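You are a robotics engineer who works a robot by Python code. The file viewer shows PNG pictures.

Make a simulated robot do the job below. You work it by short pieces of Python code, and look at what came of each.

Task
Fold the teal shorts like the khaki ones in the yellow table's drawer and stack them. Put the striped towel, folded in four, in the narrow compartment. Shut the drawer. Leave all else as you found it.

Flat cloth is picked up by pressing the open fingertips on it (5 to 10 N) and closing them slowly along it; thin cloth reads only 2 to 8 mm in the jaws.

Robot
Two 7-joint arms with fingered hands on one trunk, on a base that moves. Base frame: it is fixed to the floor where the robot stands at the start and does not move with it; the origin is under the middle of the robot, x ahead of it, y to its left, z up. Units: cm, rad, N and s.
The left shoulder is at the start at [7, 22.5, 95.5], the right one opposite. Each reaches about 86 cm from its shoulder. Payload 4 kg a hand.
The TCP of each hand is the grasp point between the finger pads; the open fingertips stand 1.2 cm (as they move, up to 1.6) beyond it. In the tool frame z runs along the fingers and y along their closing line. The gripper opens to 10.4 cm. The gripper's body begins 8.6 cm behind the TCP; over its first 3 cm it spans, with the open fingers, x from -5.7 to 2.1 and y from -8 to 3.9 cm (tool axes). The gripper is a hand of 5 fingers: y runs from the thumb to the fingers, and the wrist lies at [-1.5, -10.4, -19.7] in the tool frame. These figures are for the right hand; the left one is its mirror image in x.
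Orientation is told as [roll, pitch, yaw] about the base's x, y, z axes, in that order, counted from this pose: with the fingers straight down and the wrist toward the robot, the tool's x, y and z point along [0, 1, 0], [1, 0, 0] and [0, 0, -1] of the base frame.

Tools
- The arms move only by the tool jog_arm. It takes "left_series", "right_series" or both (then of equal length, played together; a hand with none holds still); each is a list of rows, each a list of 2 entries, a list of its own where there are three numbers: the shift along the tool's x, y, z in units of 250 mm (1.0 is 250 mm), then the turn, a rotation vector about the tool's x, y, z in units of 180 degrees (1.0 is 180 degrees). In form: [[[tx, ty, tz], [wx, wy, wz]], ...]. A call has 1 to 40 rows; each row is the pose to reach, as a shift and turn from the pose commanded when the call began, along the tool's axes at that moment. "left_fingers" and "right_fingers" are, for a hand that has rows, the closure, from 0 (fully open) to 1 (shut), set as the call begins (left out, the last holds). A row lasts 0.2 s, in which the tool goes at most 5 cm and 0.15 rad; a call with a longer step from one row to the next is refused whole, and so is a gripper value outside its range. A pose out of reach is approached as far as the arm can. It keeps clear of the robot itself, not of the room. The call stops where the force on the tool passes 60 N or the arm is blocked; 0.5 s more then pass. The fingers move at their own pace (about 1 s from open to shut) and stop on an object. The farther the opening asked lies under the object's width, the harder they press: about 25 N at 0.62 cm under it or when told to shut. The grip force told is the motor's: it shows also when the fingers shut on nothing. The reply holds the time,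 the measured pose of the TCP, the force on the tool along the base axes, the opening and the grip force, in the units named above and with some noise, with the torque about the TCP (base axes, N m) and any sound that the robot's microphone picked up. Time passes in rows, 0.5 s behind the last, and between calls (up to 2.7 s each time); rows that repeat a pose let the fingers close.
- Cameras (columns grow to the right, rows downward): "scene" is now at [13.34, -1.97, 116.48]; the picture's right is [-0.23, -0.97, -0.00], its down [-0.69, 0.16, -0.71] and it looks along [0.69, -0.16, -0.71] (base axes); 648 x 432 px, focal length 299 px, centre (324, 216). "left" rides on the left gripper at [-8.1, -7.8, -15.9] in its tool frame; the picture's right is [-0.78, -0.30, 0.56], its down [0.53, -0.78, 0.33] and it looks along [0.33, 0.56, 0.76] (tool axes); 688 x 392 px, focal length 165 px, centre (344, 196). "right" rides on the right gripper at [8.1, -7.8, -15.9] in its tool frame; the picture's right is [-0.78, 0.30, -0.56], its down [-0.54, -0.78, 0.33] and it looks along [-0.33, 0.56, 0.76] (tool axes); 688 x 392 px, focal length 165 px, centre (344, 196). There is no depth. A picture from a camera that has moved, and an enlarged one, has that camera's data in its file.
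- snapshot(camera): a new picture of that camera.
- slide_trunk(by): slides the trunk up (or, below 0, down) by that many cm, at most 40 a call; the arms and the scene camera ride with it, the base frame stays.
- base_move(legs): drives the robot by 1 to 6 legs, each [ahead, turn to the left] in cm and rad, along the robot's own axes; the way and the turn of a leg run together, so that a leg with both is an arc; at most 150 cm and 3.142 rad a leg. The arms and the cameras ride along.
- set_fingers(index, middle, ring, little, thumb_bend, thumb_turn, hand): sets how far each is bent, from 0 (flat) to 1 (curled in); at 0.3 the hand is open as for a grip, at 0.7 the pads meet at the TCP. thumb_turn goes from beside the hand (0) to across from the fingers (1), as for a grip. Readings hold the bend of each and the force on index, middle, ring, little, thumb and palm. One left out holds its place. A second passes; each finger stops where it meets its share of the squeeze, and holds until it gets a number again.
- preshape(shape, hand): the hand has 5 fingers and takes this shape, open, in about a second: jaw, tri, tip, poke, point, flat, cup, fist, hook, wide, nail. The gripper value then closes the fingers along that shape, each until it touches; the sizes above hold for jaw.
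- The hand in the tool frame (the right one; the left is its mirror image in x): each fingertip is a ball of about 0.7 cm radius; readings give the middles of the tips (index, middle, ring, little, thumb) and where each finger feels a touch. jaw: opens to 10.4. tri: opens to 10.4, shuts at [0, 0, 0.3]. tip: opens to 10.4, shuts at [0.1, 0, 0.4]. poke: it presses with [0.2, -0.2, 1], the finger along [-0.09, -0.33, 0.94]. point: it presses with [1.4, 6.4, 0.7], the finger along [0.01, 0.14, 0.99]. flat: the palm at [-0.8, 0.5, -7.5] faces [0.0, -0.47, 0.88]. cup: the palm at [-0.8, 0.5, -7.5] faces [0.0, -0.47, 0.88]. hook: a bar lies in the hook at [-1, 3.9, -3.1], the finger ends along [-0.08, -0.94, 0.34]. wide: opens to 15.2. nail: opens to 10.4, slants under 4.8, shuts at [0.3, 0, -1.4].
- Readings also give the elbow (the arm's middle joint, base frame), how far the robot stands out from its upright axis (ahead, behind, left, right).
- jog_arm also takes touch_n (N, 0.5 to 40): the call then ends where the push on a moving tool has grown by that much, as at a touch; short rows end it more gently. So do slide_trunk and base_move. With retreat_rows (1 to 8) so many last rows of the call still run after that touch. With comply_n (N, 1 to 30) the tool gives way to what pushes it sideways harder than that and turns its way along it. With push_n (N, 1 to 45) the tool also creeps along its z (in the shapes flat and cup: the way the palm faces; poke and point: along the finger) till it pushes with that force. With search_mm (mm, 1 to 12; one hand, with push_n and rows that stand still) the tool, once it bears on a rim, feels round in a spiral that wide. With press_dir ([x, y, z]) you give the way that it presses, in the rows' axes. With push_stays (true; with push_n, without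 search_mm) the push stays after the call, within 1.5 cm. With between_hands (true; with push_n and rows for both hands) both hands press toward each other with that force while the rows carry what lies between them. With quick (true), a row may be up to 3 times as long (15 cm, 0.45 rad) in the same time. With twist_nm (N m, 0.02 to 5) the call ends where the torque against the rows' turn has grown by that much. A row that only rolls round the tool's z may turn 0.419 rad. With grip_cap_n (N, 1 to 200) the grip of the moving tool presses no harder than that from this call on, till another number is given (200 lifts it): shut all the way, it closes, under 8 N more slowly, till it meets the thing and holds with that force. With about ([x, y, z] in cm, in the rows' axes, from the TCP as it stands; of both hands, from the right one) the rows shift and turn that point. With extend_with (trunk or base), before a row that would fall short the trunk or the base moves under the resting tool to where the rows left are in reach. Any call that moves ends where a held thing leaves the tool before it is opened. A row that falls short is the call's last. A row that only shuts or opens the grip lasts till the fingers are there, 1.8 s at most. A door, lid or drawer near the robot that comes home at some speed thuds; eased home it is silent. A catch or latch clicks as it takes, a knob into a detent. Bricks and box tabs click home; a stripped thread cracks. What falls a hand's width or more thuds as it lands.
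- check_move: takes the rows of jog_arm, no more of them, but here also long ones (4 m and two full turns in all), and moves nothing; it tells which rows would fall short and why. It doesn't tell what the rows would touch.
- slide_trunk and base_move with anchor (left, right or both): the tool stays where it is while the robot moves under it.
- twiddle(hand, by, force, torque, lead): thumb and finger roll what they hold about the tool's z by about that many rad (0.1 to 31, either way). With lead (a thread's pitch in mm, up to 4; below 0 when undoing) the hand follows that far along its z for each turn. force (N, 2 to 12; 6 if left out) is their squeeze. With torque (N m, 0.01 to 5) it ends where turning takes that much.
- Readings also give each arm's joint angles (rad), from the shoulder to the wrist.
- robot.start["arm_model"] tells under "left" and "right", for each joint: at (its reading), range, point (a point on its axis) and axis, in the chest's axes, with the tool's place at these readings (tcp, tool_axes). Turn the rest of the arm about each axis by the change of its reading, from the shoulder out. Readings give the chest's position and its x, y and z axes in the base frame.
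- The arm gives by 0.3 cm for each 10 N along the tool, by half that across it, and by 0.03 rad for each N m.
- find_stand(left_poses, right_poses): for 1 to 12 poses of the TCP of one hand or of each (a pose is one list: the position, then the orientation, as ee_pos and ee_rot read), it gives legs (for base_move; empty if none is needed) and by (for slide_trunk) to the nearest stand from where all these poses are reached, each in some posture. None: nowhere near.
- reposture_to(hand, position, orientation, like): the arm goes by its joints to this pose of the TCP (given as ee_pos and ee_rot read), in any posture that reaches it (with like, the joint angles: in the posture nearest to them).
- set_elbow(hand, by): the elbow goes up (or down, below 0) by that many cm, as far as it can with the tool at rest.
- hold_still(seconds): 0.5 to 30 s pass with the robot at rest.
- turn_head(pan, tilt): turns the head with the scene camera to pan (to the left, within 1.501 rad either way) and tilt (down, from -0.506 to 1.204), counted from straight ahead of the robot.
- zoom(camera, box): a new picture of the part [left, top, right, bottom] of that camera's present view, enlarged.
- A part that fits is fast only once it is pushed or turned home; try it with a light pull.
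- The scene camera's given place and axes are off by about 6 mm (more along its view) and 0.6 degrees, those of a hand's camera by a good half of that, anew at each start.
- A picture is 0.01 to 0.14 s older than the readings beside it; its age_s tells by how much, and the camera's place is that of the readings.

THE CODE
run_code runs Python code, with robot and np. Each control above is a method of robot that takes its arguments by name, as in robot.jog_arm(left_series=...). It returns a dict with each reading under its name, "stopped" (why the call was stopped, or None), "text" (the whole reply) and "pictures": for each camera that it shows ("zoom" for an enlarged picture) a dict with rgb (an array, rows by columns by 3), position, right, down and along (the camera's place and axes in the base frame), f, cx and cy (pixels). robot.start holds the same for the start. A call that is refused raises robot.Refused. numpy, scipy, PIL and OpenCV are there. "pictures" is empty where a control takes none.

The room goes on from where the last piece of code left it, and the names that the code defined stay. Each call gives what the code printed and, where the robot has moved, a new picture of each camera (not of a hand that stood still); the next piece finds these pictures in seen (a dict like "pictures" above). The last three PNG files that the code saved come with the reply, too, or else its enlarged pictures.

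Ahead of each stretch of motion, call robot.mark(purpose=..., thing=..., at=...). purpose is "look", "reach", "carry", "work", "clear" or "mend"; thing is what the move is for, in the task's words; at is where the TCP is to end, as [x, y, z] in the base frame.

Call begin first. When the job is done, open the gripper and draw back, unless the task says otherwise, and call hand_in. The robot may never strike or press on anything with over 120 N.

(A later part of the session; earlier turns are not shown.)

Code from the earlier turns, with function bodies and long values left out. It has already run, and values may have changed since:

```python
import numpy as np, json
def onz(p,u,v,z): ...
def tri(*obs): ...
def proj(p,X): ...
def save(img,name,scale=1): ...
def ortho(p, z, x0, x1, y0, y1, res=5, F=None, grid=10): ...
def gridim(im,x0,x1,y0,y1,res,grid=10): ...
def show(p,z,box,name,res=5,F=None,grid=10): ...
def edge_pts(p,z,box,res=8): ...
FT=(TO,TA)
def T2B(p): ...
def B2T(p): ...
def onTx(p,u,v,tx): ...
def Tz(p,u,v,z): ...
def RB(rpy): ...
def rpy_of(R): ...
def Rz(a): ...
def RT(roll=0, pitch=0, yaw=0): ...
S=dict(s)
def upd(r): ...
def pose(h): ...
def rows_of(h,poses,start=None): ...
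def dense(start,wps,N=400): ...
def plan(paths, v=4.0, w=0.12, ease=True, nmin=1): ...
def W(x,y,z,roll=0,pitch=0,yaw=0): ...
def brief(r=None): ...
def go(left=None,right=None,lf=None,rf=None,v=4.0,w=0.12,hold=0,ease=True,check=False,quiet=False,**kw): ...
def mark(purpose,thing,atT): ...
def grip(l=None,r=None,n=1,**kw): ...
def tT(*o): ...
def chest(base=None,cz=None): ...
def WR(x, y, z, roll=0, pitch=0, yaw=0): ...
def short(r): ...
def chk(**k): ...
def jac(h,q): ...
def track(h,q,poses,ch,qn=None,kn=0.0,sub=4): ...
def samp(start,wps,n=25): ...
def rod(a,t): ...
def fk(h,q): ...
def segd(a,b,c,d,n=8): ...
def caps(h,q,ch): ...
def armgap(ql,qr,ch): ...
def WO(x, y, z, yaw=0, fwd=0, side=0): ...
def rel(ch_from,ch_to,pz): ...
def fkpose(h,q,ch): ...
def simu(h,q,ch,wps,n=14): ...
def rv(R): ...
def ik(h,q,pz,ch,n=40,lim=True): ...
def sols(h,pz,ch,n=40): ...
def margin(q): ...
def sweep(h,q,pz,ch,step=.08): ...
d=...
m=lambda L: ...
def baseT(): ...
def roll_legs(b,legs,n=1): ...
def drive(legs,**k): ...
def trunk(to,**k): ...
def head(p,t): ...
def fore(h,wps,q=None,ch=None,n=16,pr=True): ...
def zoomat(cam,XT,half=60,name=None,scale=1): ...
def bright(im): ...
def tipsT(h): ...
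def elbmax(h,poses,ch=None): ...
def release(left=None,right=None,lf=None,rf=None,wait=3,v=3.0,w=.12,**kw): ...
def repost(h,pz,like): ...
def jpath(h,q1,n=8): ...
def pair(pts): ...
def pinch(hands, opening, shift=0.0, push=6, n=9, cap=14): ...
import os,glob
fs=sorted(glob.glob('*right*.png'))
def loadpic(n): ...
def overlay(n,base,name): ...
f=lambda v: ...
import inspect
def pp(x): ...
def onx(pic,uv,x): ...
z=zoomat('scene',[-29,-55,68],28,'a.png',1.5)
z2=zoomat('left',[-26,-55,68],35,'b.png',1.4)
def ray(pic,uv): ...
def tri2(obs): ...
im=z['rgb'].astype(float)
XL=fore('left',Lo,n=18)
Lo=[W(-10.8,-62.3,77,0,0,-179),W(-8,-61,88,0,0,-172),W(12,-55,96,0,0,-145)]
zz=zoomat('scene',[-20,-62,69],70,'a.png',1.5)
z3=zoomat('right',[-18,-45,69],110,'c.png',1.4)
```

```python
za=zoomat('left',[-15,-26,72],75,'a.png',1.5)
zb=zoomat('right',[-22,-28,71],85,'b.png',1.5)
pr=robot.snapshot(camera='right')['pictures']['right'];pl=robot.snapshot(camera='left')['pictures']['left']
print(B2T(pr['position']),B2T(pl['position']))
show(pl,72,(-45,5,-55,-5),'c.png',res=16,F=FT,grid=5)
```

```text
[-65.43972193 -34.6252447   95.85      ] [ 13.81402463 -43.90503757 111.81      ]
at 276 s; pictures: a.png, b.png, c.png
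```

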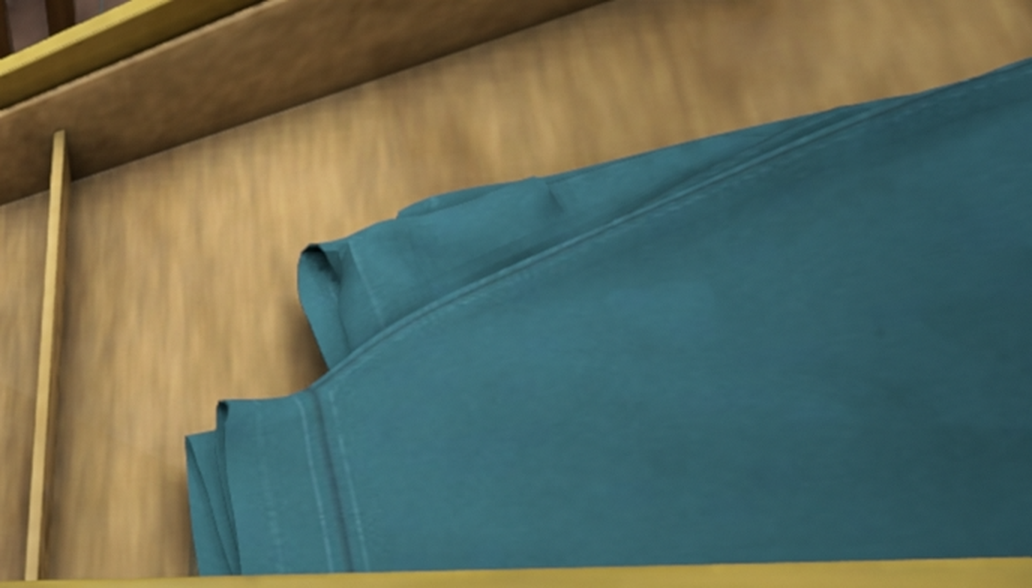

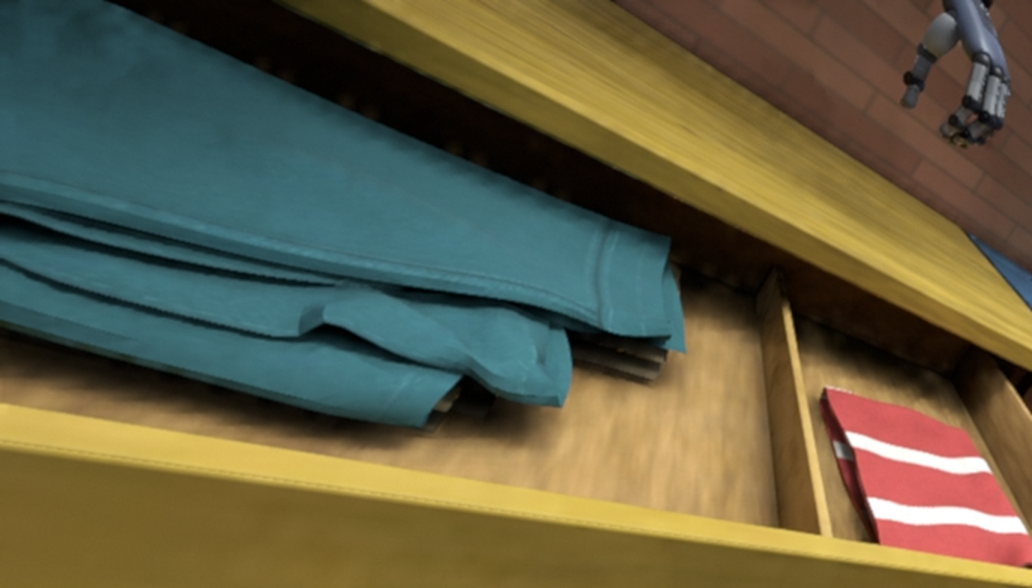

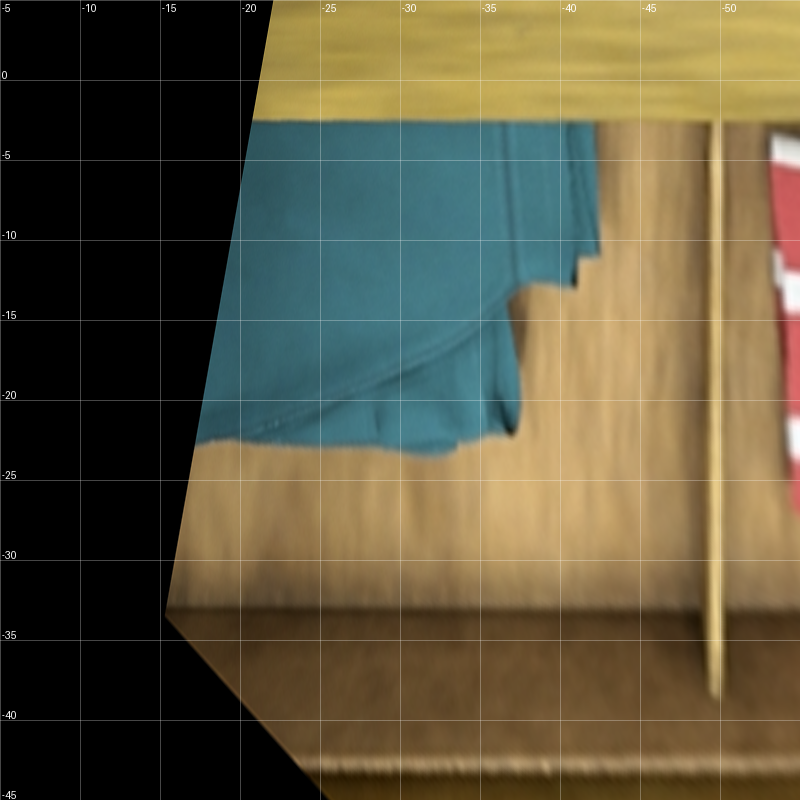

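```python
mark('look','drawer',[-55,-50,90])
head(-0.35,1.2)
p=robot.snapshot(camera='scene')['pictures']['scene']
save(bright(p['rgb']),'a.png',1.6)
pr=robot.snapshot(camera='right')['pictures']['right']
save(bright(pr['rgb']),'b.png',1.6)
print(B2T(p['position']),S['stands out'])
```

```text
[-13.31174793 -23.20134315 132.84      ] [50.1, 27.0, 61.0, 69.1]
at 278 s; pictures: scene, a.png, b.png
```

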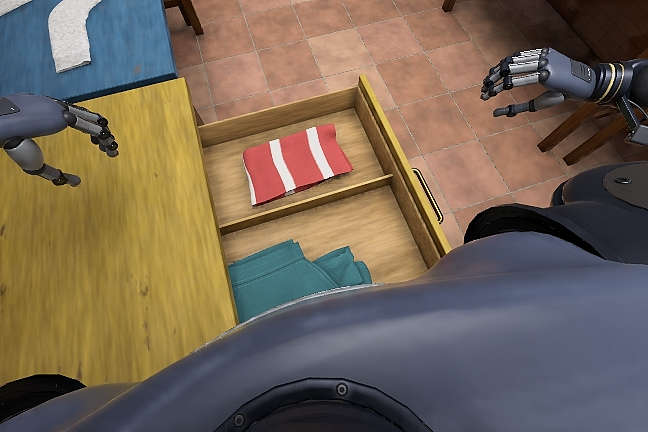

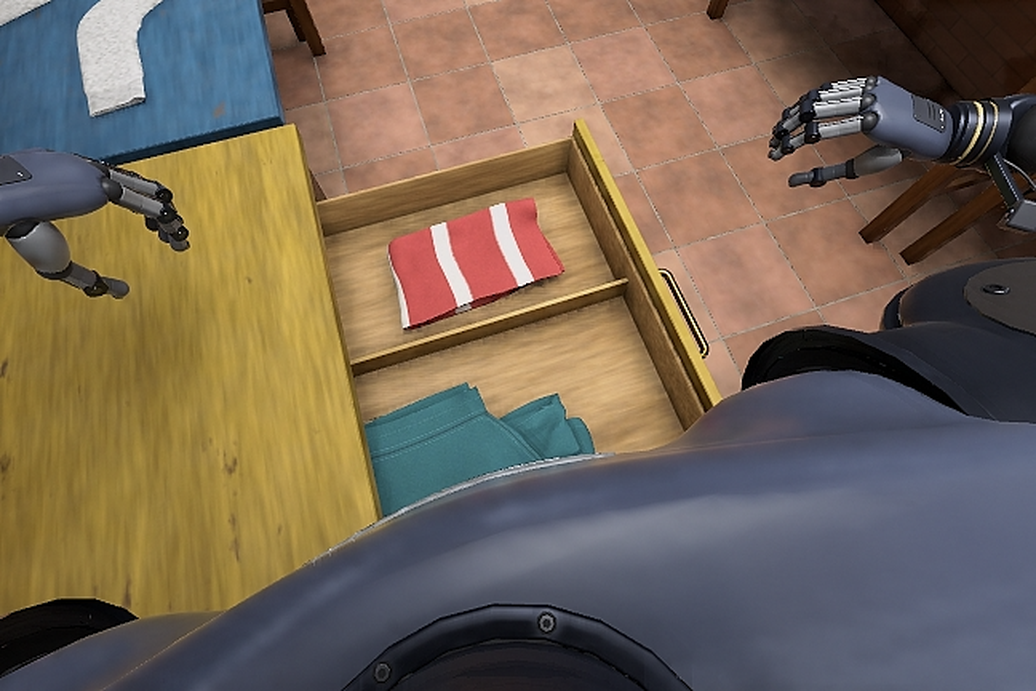

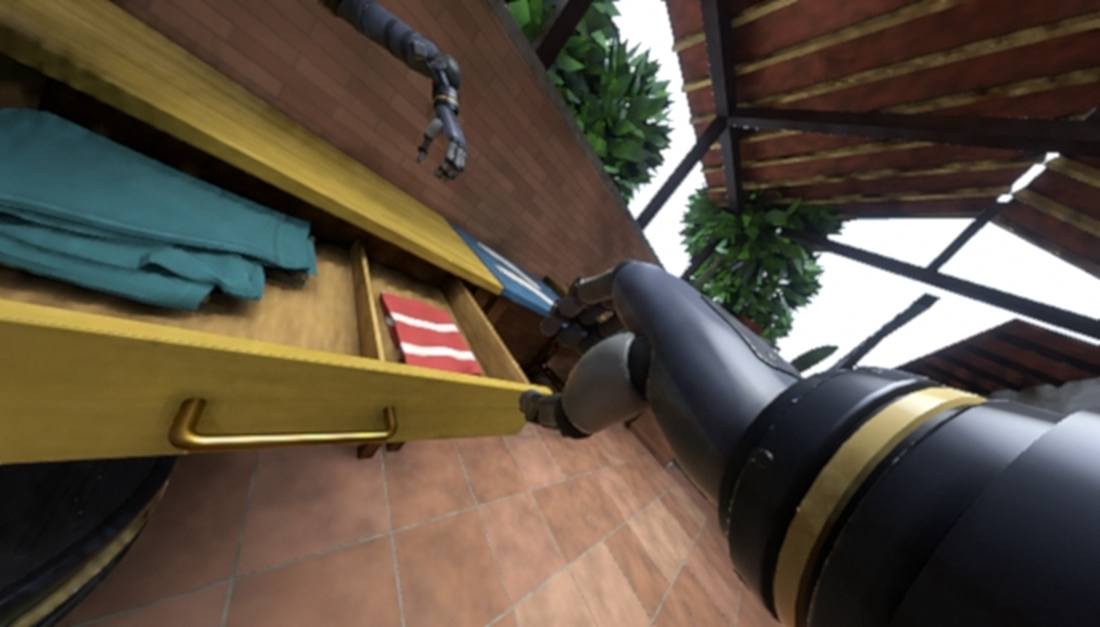

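```python
for uv in [(20,108),(55,113),(180,175),(310,222)]:
    print(uv,onx(pr,np.array(uv)/1.6,-1),onx(pr,np.array(uv)/1.6,-4))
for uv in [(0,47),(200,138),(400,240)]:
    print('underside',uv,onx(pr,np.array(uv)/1.6,0.5))
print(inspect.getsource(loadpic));print(fs[-3:])
d=os.path.dirname(fs[-1]);ff=sorted(glob.glob(d+'/*left*'),key=os.path.getmtime);print(ff[-14:])
```

```text
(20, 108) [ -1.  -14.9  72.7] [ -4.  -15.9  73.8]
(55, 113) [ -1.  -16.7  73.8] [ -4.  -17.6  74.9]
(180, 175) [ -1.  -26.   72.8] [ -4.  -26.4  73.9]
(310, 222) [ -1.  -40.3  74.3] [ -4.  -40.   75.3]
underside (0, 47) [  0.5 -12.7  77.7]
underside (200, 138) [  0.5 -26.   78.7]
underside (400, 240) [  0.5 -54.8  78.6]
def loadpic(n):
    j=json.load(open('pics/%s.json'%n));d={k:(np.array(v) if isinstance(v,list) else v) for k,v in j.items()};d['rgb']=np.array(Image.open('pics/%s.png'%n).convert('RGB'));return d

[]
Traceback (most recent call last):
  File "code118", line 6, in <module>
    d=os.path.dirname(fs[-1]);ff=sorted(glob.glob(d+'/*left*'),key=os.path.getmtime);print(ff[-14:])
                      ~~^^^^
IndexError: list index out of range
at 278 s; pictures: none, as the robot has not moved
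```

```python
ff=sorted(glob.glob('pics/*'),key=os.path.getmtime);print(len(ff),ff[-40:])
```

```text
832 ['pics/279_scene.json', 'pics/021_left.png', 'pics/215_scene.json', 'pics/365_scene.png', 'pics/012_right.json', 'pics/140_scene.json', 'pics/181_scene.json', 'pics/092_right.json', 'pics/026_zoom.png', 'pics/387_zoom.png', 'pics/171_right.json', 'pics/157_left.png', 'pics/360_scene.png', 'pics/005_zoom.json', 'pics/010_right.png', 'pics/286_right.json', 'pics/178_zoom.png', 'pics/320_zoom.json', 'pics/398_scene.png', 'pics/001_scene.json', 'pics/259_left.png', 'pics/275_zoom.json', 'pics/168_right.png', 'pics/060_left.png', 'pics/000_right.json', 'pics/398_right.json', 'pics/374_right.png', 'pics/294_zoom.png', 'pics/201_right.json', 'pics/019_scene.png', 'pics/012_scene.json', 'pics/267_left.json', 'pics/092_scene.json', 'pics/045_right.png', 'pics/363_scene.json', 'pics/069_right.png', 'pics/331_zoom.png', 'pics/084_left.png', 'pics/017_right.png', 'pics/344_right.json']
at 278 s; pictures: none, as the robot has not moved
```

```python
ff=sorted(glob.glob('pics/*_left.json'))[-12:]
for f in ff:
    n=os.path.basename(f)[:-5];d=loadpic(n);print(n,B2T(d['position']).round(0))
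cand=[os.path.basename(f)[:-5] for f in ff if abs(B2T(loadpic(os.path.basename(f)[:-5])['position'])[2]-123.6)<1.5]
print(cand)
d=loadpic(cand[0])
save(bright(d['rgb'][0:160,340:640]),'a.png',4)
```

```text
355_left [ 39. -50.  98.]
362_left [ 38. -51. 124.]
370_left [ 38. -51. 124.]
376_left [-26. -54. 110.]
381_left [ -3. -54.  86.]
383_left [ -3. -54.  86.]
386_left [ -3. -54.  86.]
398_left [ -3. -54.  86.]
404_left [ 14. -44. 112.]
405_left [ 14. -44. 112.]
410_left [ 14. -44. 112.]
414_left [ 14. -44. 112.]
['362_left', '370_left']
at 278 s; pictures: a.png
```

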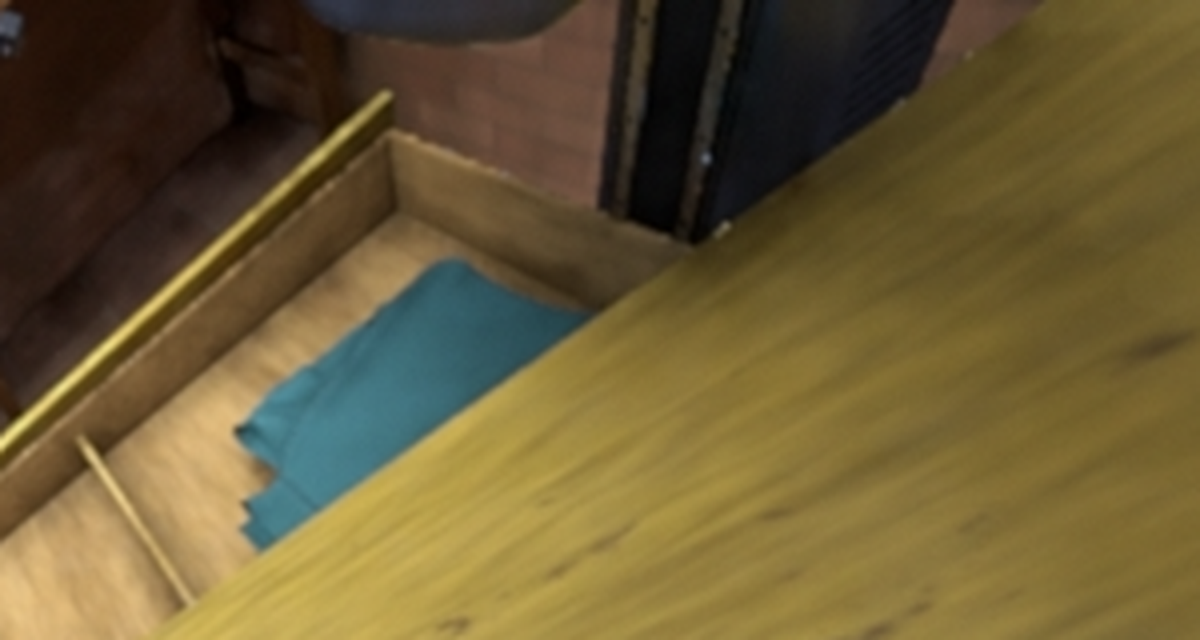

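```python
def onz(pic,uv,zv):
    o,dd=ray(pic,uv);return (o+dd*(zv-o[2])/dd[2]).round(1)
f=lambda u,v:np.array([340+u/4,v/4])
print('panel end',onz(d,f(390,92),77.2),'side top',onz(d,f(392,130),75),onz(d,f(690,243),75))
for uv in [(600,205),(620,20),(700,230),(748,20)]:
    o,dd=ray(d,f(*uv));print(uv,[ (o+dd*(y-o[1])/dd[1]).round(1).tolist() for y in (-8,-6,-4)])
```

```text
panel end [-39.7  -9.3  77.2] side top [-38.1 -10.3  75. ] [ -3.8 -10.1  75. ]
(600, 205) [[-14.6, -8.0, 72.7], [-17.0, -6.0, 70.3], [-19.5, -4.0, 67.9]]
(620, 20) [[-14.7, -8.0, 84.9], [-17.1, -6.0, 83.1], [-19.6, -4.0, 81.3]]
(700, 230) [[-5.5, -8.0, 73.6], [-7.5, -6.0, 71.3], [-9.5, -4.0, 69.0]]
(748, 20) [[-5.6, -8.0, 86.0], [-7.6, -6.0, 84.2], [-9.6, -4.0, 82.5]]
at 278 s; pictures: none, as the robot has not moved
```

```python
pit,yaw,y=-58,-28,-58
Ra=[W(-52,y+3,79,0,-52,-29),W(-48.5,y,71,0,pit,yaw),W(-44.6,y,69.5,0,pit,yaw)]
Rp=[W(-3.5,y,69.5,0,pit,yaw)]
r=go(right=Ra+Rp+[W(1.5,y,69.5,0,pit,yaw)],check=True)
if 'every row' in r['text']:
    mark('reach','drawer',[-44.6,y,69.5])
    r=go(right=Ra,rf=0.95,v=3.5)
    if not r['stopped'] and np.linalg.norm(S['right_ft_force'])<4:
        mark('work','drawer',[0.3,y,69.5])
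        r=go(right=Rp,v=2.2)
```

```text
20 rows: every row is in reach
right fingertips at the last pose, as now bent (base frame): [[66.8, -46.2, 71.7], [66.3, -47.8, 71.7], [65.5, -49.2, 71.9], [64.2, -50.5, 72.8], [63.6, -45.8, 66.9]]
left T [ 12.  -55.2  95.9] rpy [-1.000e-01 -2.000e-01 -1.453e+02] F [-0.4, 0.5, 0.2] w 4.73 g 0.1 ff [0.1, 0.0, 0.0, 0.1, 0.0, 0.0] elb [ 43. -28. 114.] q [ 1.48  1.33 -1.45  2.19  1.68 -0.97 -0.17]
right T [-44.5 -57.9  69.5] rpy [  0.3 -58.  -28.5] F [-0.8, -0.9, 0.4] w 0.37 g 0.1 ff [0.0, 0.0, 0.0, 0.0, 0.0, 0.1] elb [-58. -33.  97.] q [ 0.62  0.92 -1.71  0.78  0.58  1.52  0.53]
base T [-11.6 -12.7] -1.548 chest z 115.0 t 280.0
  > right joints allow a turn about the tool's z of: [2.269, -3.491]
left T [ 11.8 -55.2  95.9] rpy [   0.     0.  -145.4] F [0.6, -0.4, 0.0] w 4.73 g 0.1 ff [0.0, 0.0, 0.1, 0.0, 0.1, 0.0] elb [ 43. -28. 114.] q [ 1.48  1.33 -1.45  2.18  1.68 -0.97 -0.17]
right T [ -4.3 -58.   69.1] rpy [ -0.3 -57.3 -28. ] F [-12.6, -1.6, -3.8] w 0.21 g 0.1 ff [12.3, 0.1, 0.0, 0.0, 0.0, 0.0] elb [-47. -37.  89.] q [ 0.56  0.47 -1.55  1.31  0.8   0.66 -0.08]
base T [-11.6 -12.7] -1.548 chest z 114.95 t 284.6
  > right joints allow a turn about the tool's z of: [2.443, -2.618]
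at 285 s; pictures: scene, right
```

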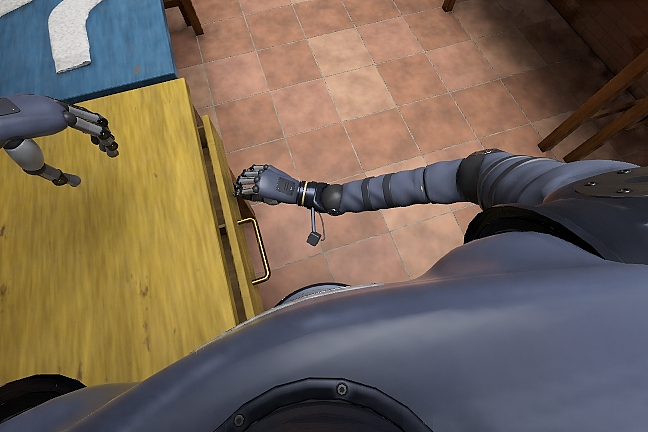

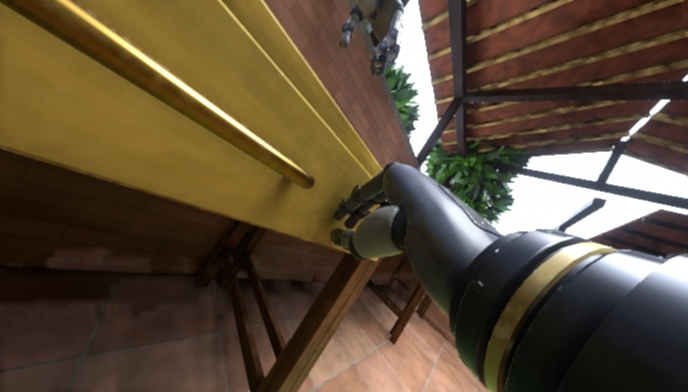

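```python
p0,R0_=pose('right')
tgt=(p0+T2B([6.3,0,0])-T2B([0,0,0]),R0_)
r=go(right=[tgt],v=0.45,ease=False,touch_n=10)
print(tipsT('right'))
z=zoomat('right',[1.8,-45,73],110,'a.png',1.4)
```

```text
STOPPED: stopped in row 12 (right hand): the force on the tool changed by as much as was asked; the commanded pose now lies on the row's line, as far along as the tool got
left T [ 11.9 -55.2  95.9] rpy [-1.000e-01  0.000e+00 -1.454e+02] F [0.1, -0.1, -0.6] w 4.73 g 0.2 ff [0.1, 0.0, 0.0, 0.0, 0.0, 0.0] elb [ 43. -28. 114.] q [ 1.48  1.33 -1.45  2.18  1.68 -0.97 -0.17]
right T [ -0.4 -58.1  69.3] rpy [ -0.5 -57.5 -27.7] F [-6.4, 0.2, -3.0] w 0.36 g 0.0 ff [7.3, 0.0, 0.1, 0.1, 0.1, 0.1] elb [-44. -37.  88.] q [ 0.55  0.38 -1.52  1.26  0.79  0.62 -0.1 ]
base T [-11.6 -12.7] -1.546 chest z 114.95 t 287.5
  > right joints allow a turn about the tool's z of: [1.92, -2.618]
  > heard: thud
  > stopped in row 12 (right hand): the force on the tool changed by as much as was asked; the commanded pose now lies on the row's line, as far along as the tool got
[[  0.98 -58.15  70.15]
 [ -0.19 -59.49  69.93]
 [ -1.14 -60.76  70.15]
 [ -2.76 -61.76  70.99]
 [ -0.71 -57.89  68.25]]
at 287 s; pictures: scene, right, a.png
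```

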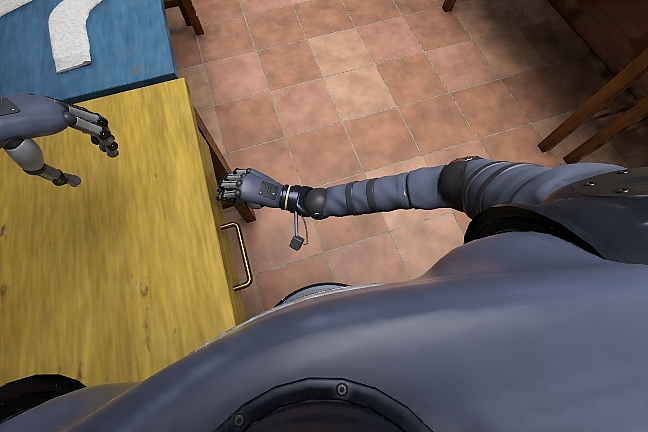

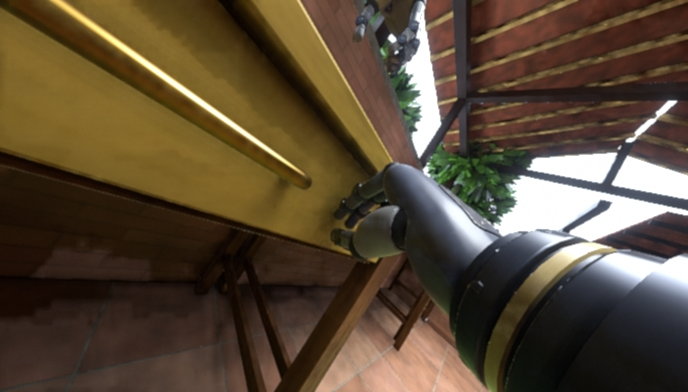

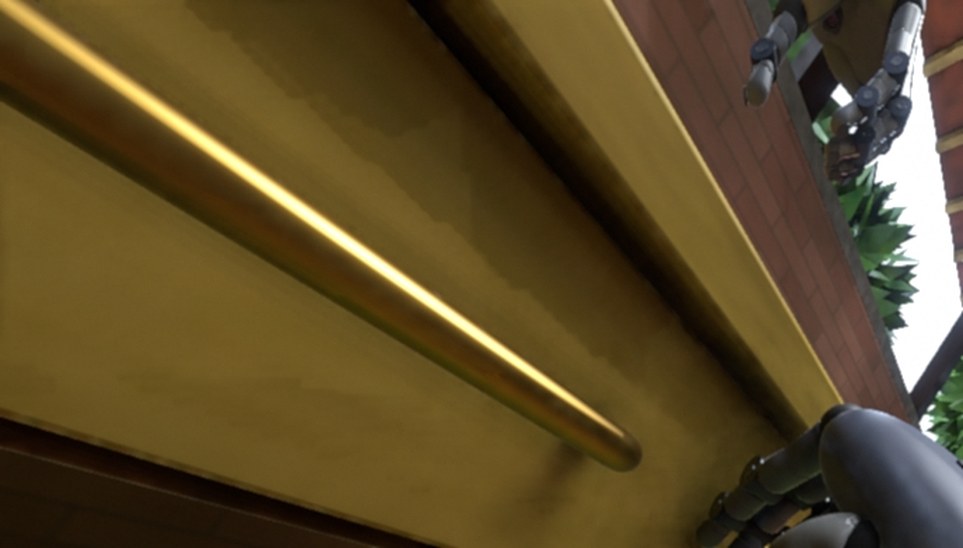

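```python
mark('clear','drawer',[-24,-57,74])
Rb=[W(-10,-58,69.8,0,-57,-28),W(-24,-57,74,0,-52,-30)]
r=go(right=Rb,check=True)
if 'every row' in r['text']:
    r=go(right=Rb,rf=0.3,v=3.5)
p=robot.snapshot(camera='scene')['pictures']['scene']
pr=robot.snapshot(camera='right')['pictures']['right']
zz=zoomat('scene',[-2,-44,71],60)
show(zz,70.9,(-15,10,-60,-28),'a.png',res=24,F=FT,grid=2)
save(bright(pr['rgb']),'b.png',1.7)
z=zoomat('right',[25,-45,5],110,'c.png',1.4)
```

```text
8 rows: every row is in reach
right fingertips at the last pose, as now bent (base frame): [[41.5, -49.9, 74.7], [40.6, -51.4, 74.5], [39.9, -52.9, 74.8], [38.5, -54.1, 75.6], [39.6, -50.0, 72.9]]
left T [ 12.  -55.2  96. ] rpy [-1.000e-01 -1.000e-01 -1.454e+02] F [-0.4, -0.9, 0.1] w 4.73 g 0.0 ff [0.0, 0.0, 0.0, 0.0, 0.0, 0.0] elb [ 43. -28. 114.] q [ 1.48  1.33 -1.45  2.18  1.68 -0.97 -0.17]
right T [-23.6 -57.   73.9] rpy [  0.1 -52.8 -29.5] F [-0.3, -0.1, -0.6] w 7.18 g 0.1 ff [0.0, 0.0, 0.0, 0.0, 0.0, 0.0] elb [-60. -33.  99.] q [ 0.64  1.   -1.6   1.62  0.7   0.74  0.15]
base T [-11.6 -12.7] -1.548 chest z 115.02 t 289.8
  > right joints allow a turn about the tool's z of: [1.745, -3.84]
at 290 s; pictures: scene, right, a.png, b.png, c.png
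```

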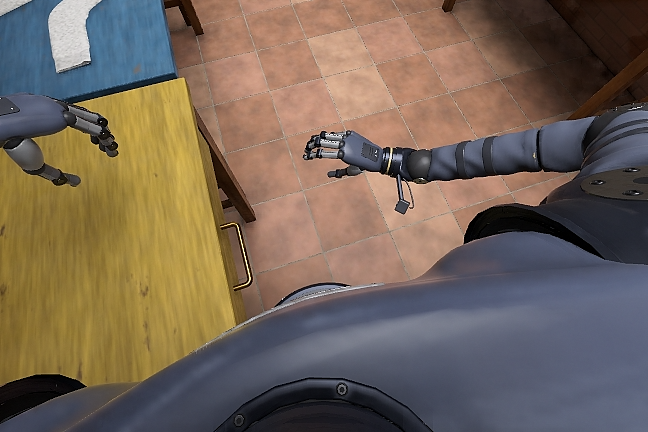

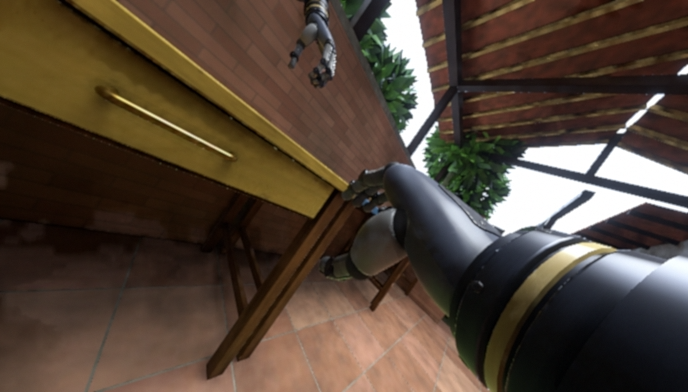

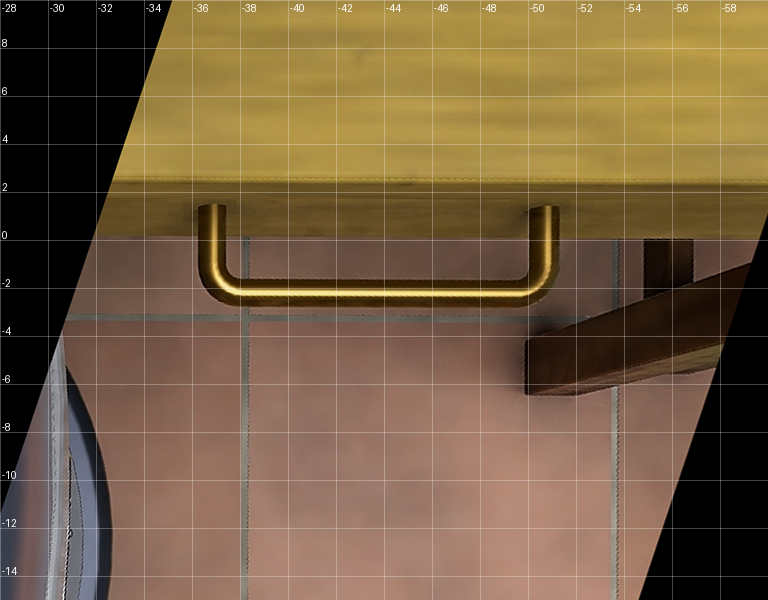

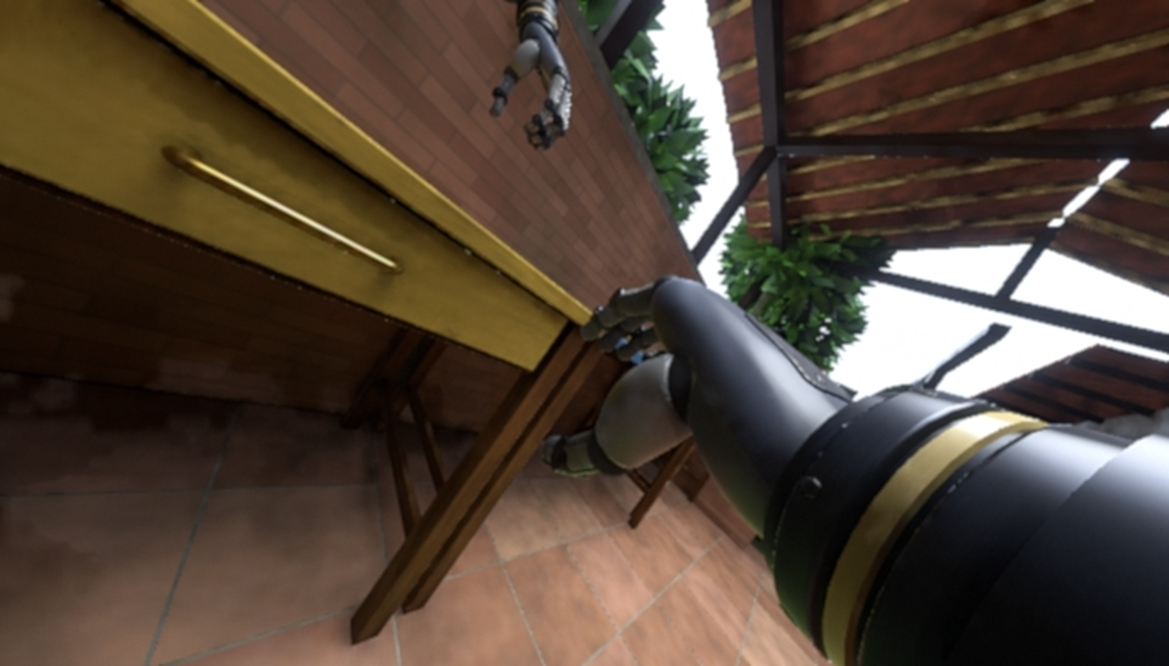

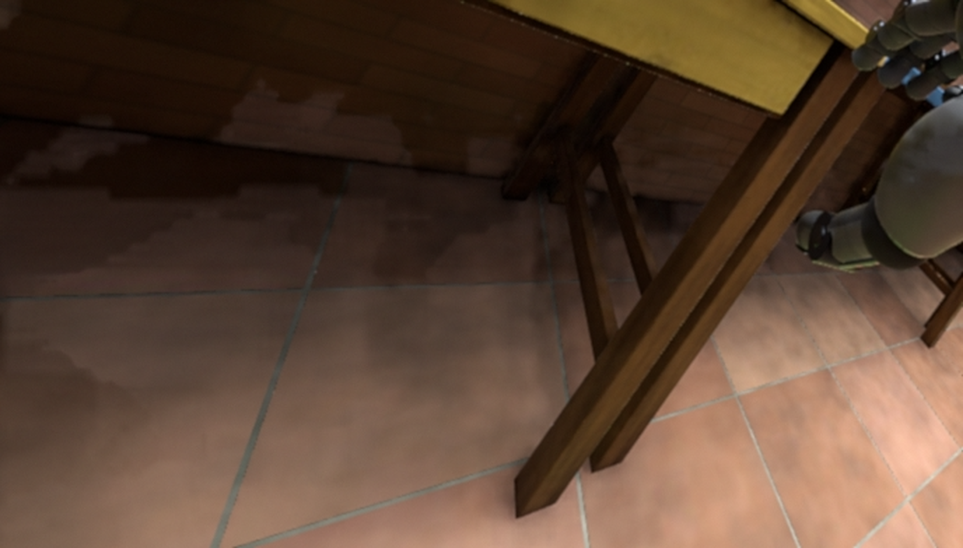

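Request:
hand_in()

```text
Handed in.
```

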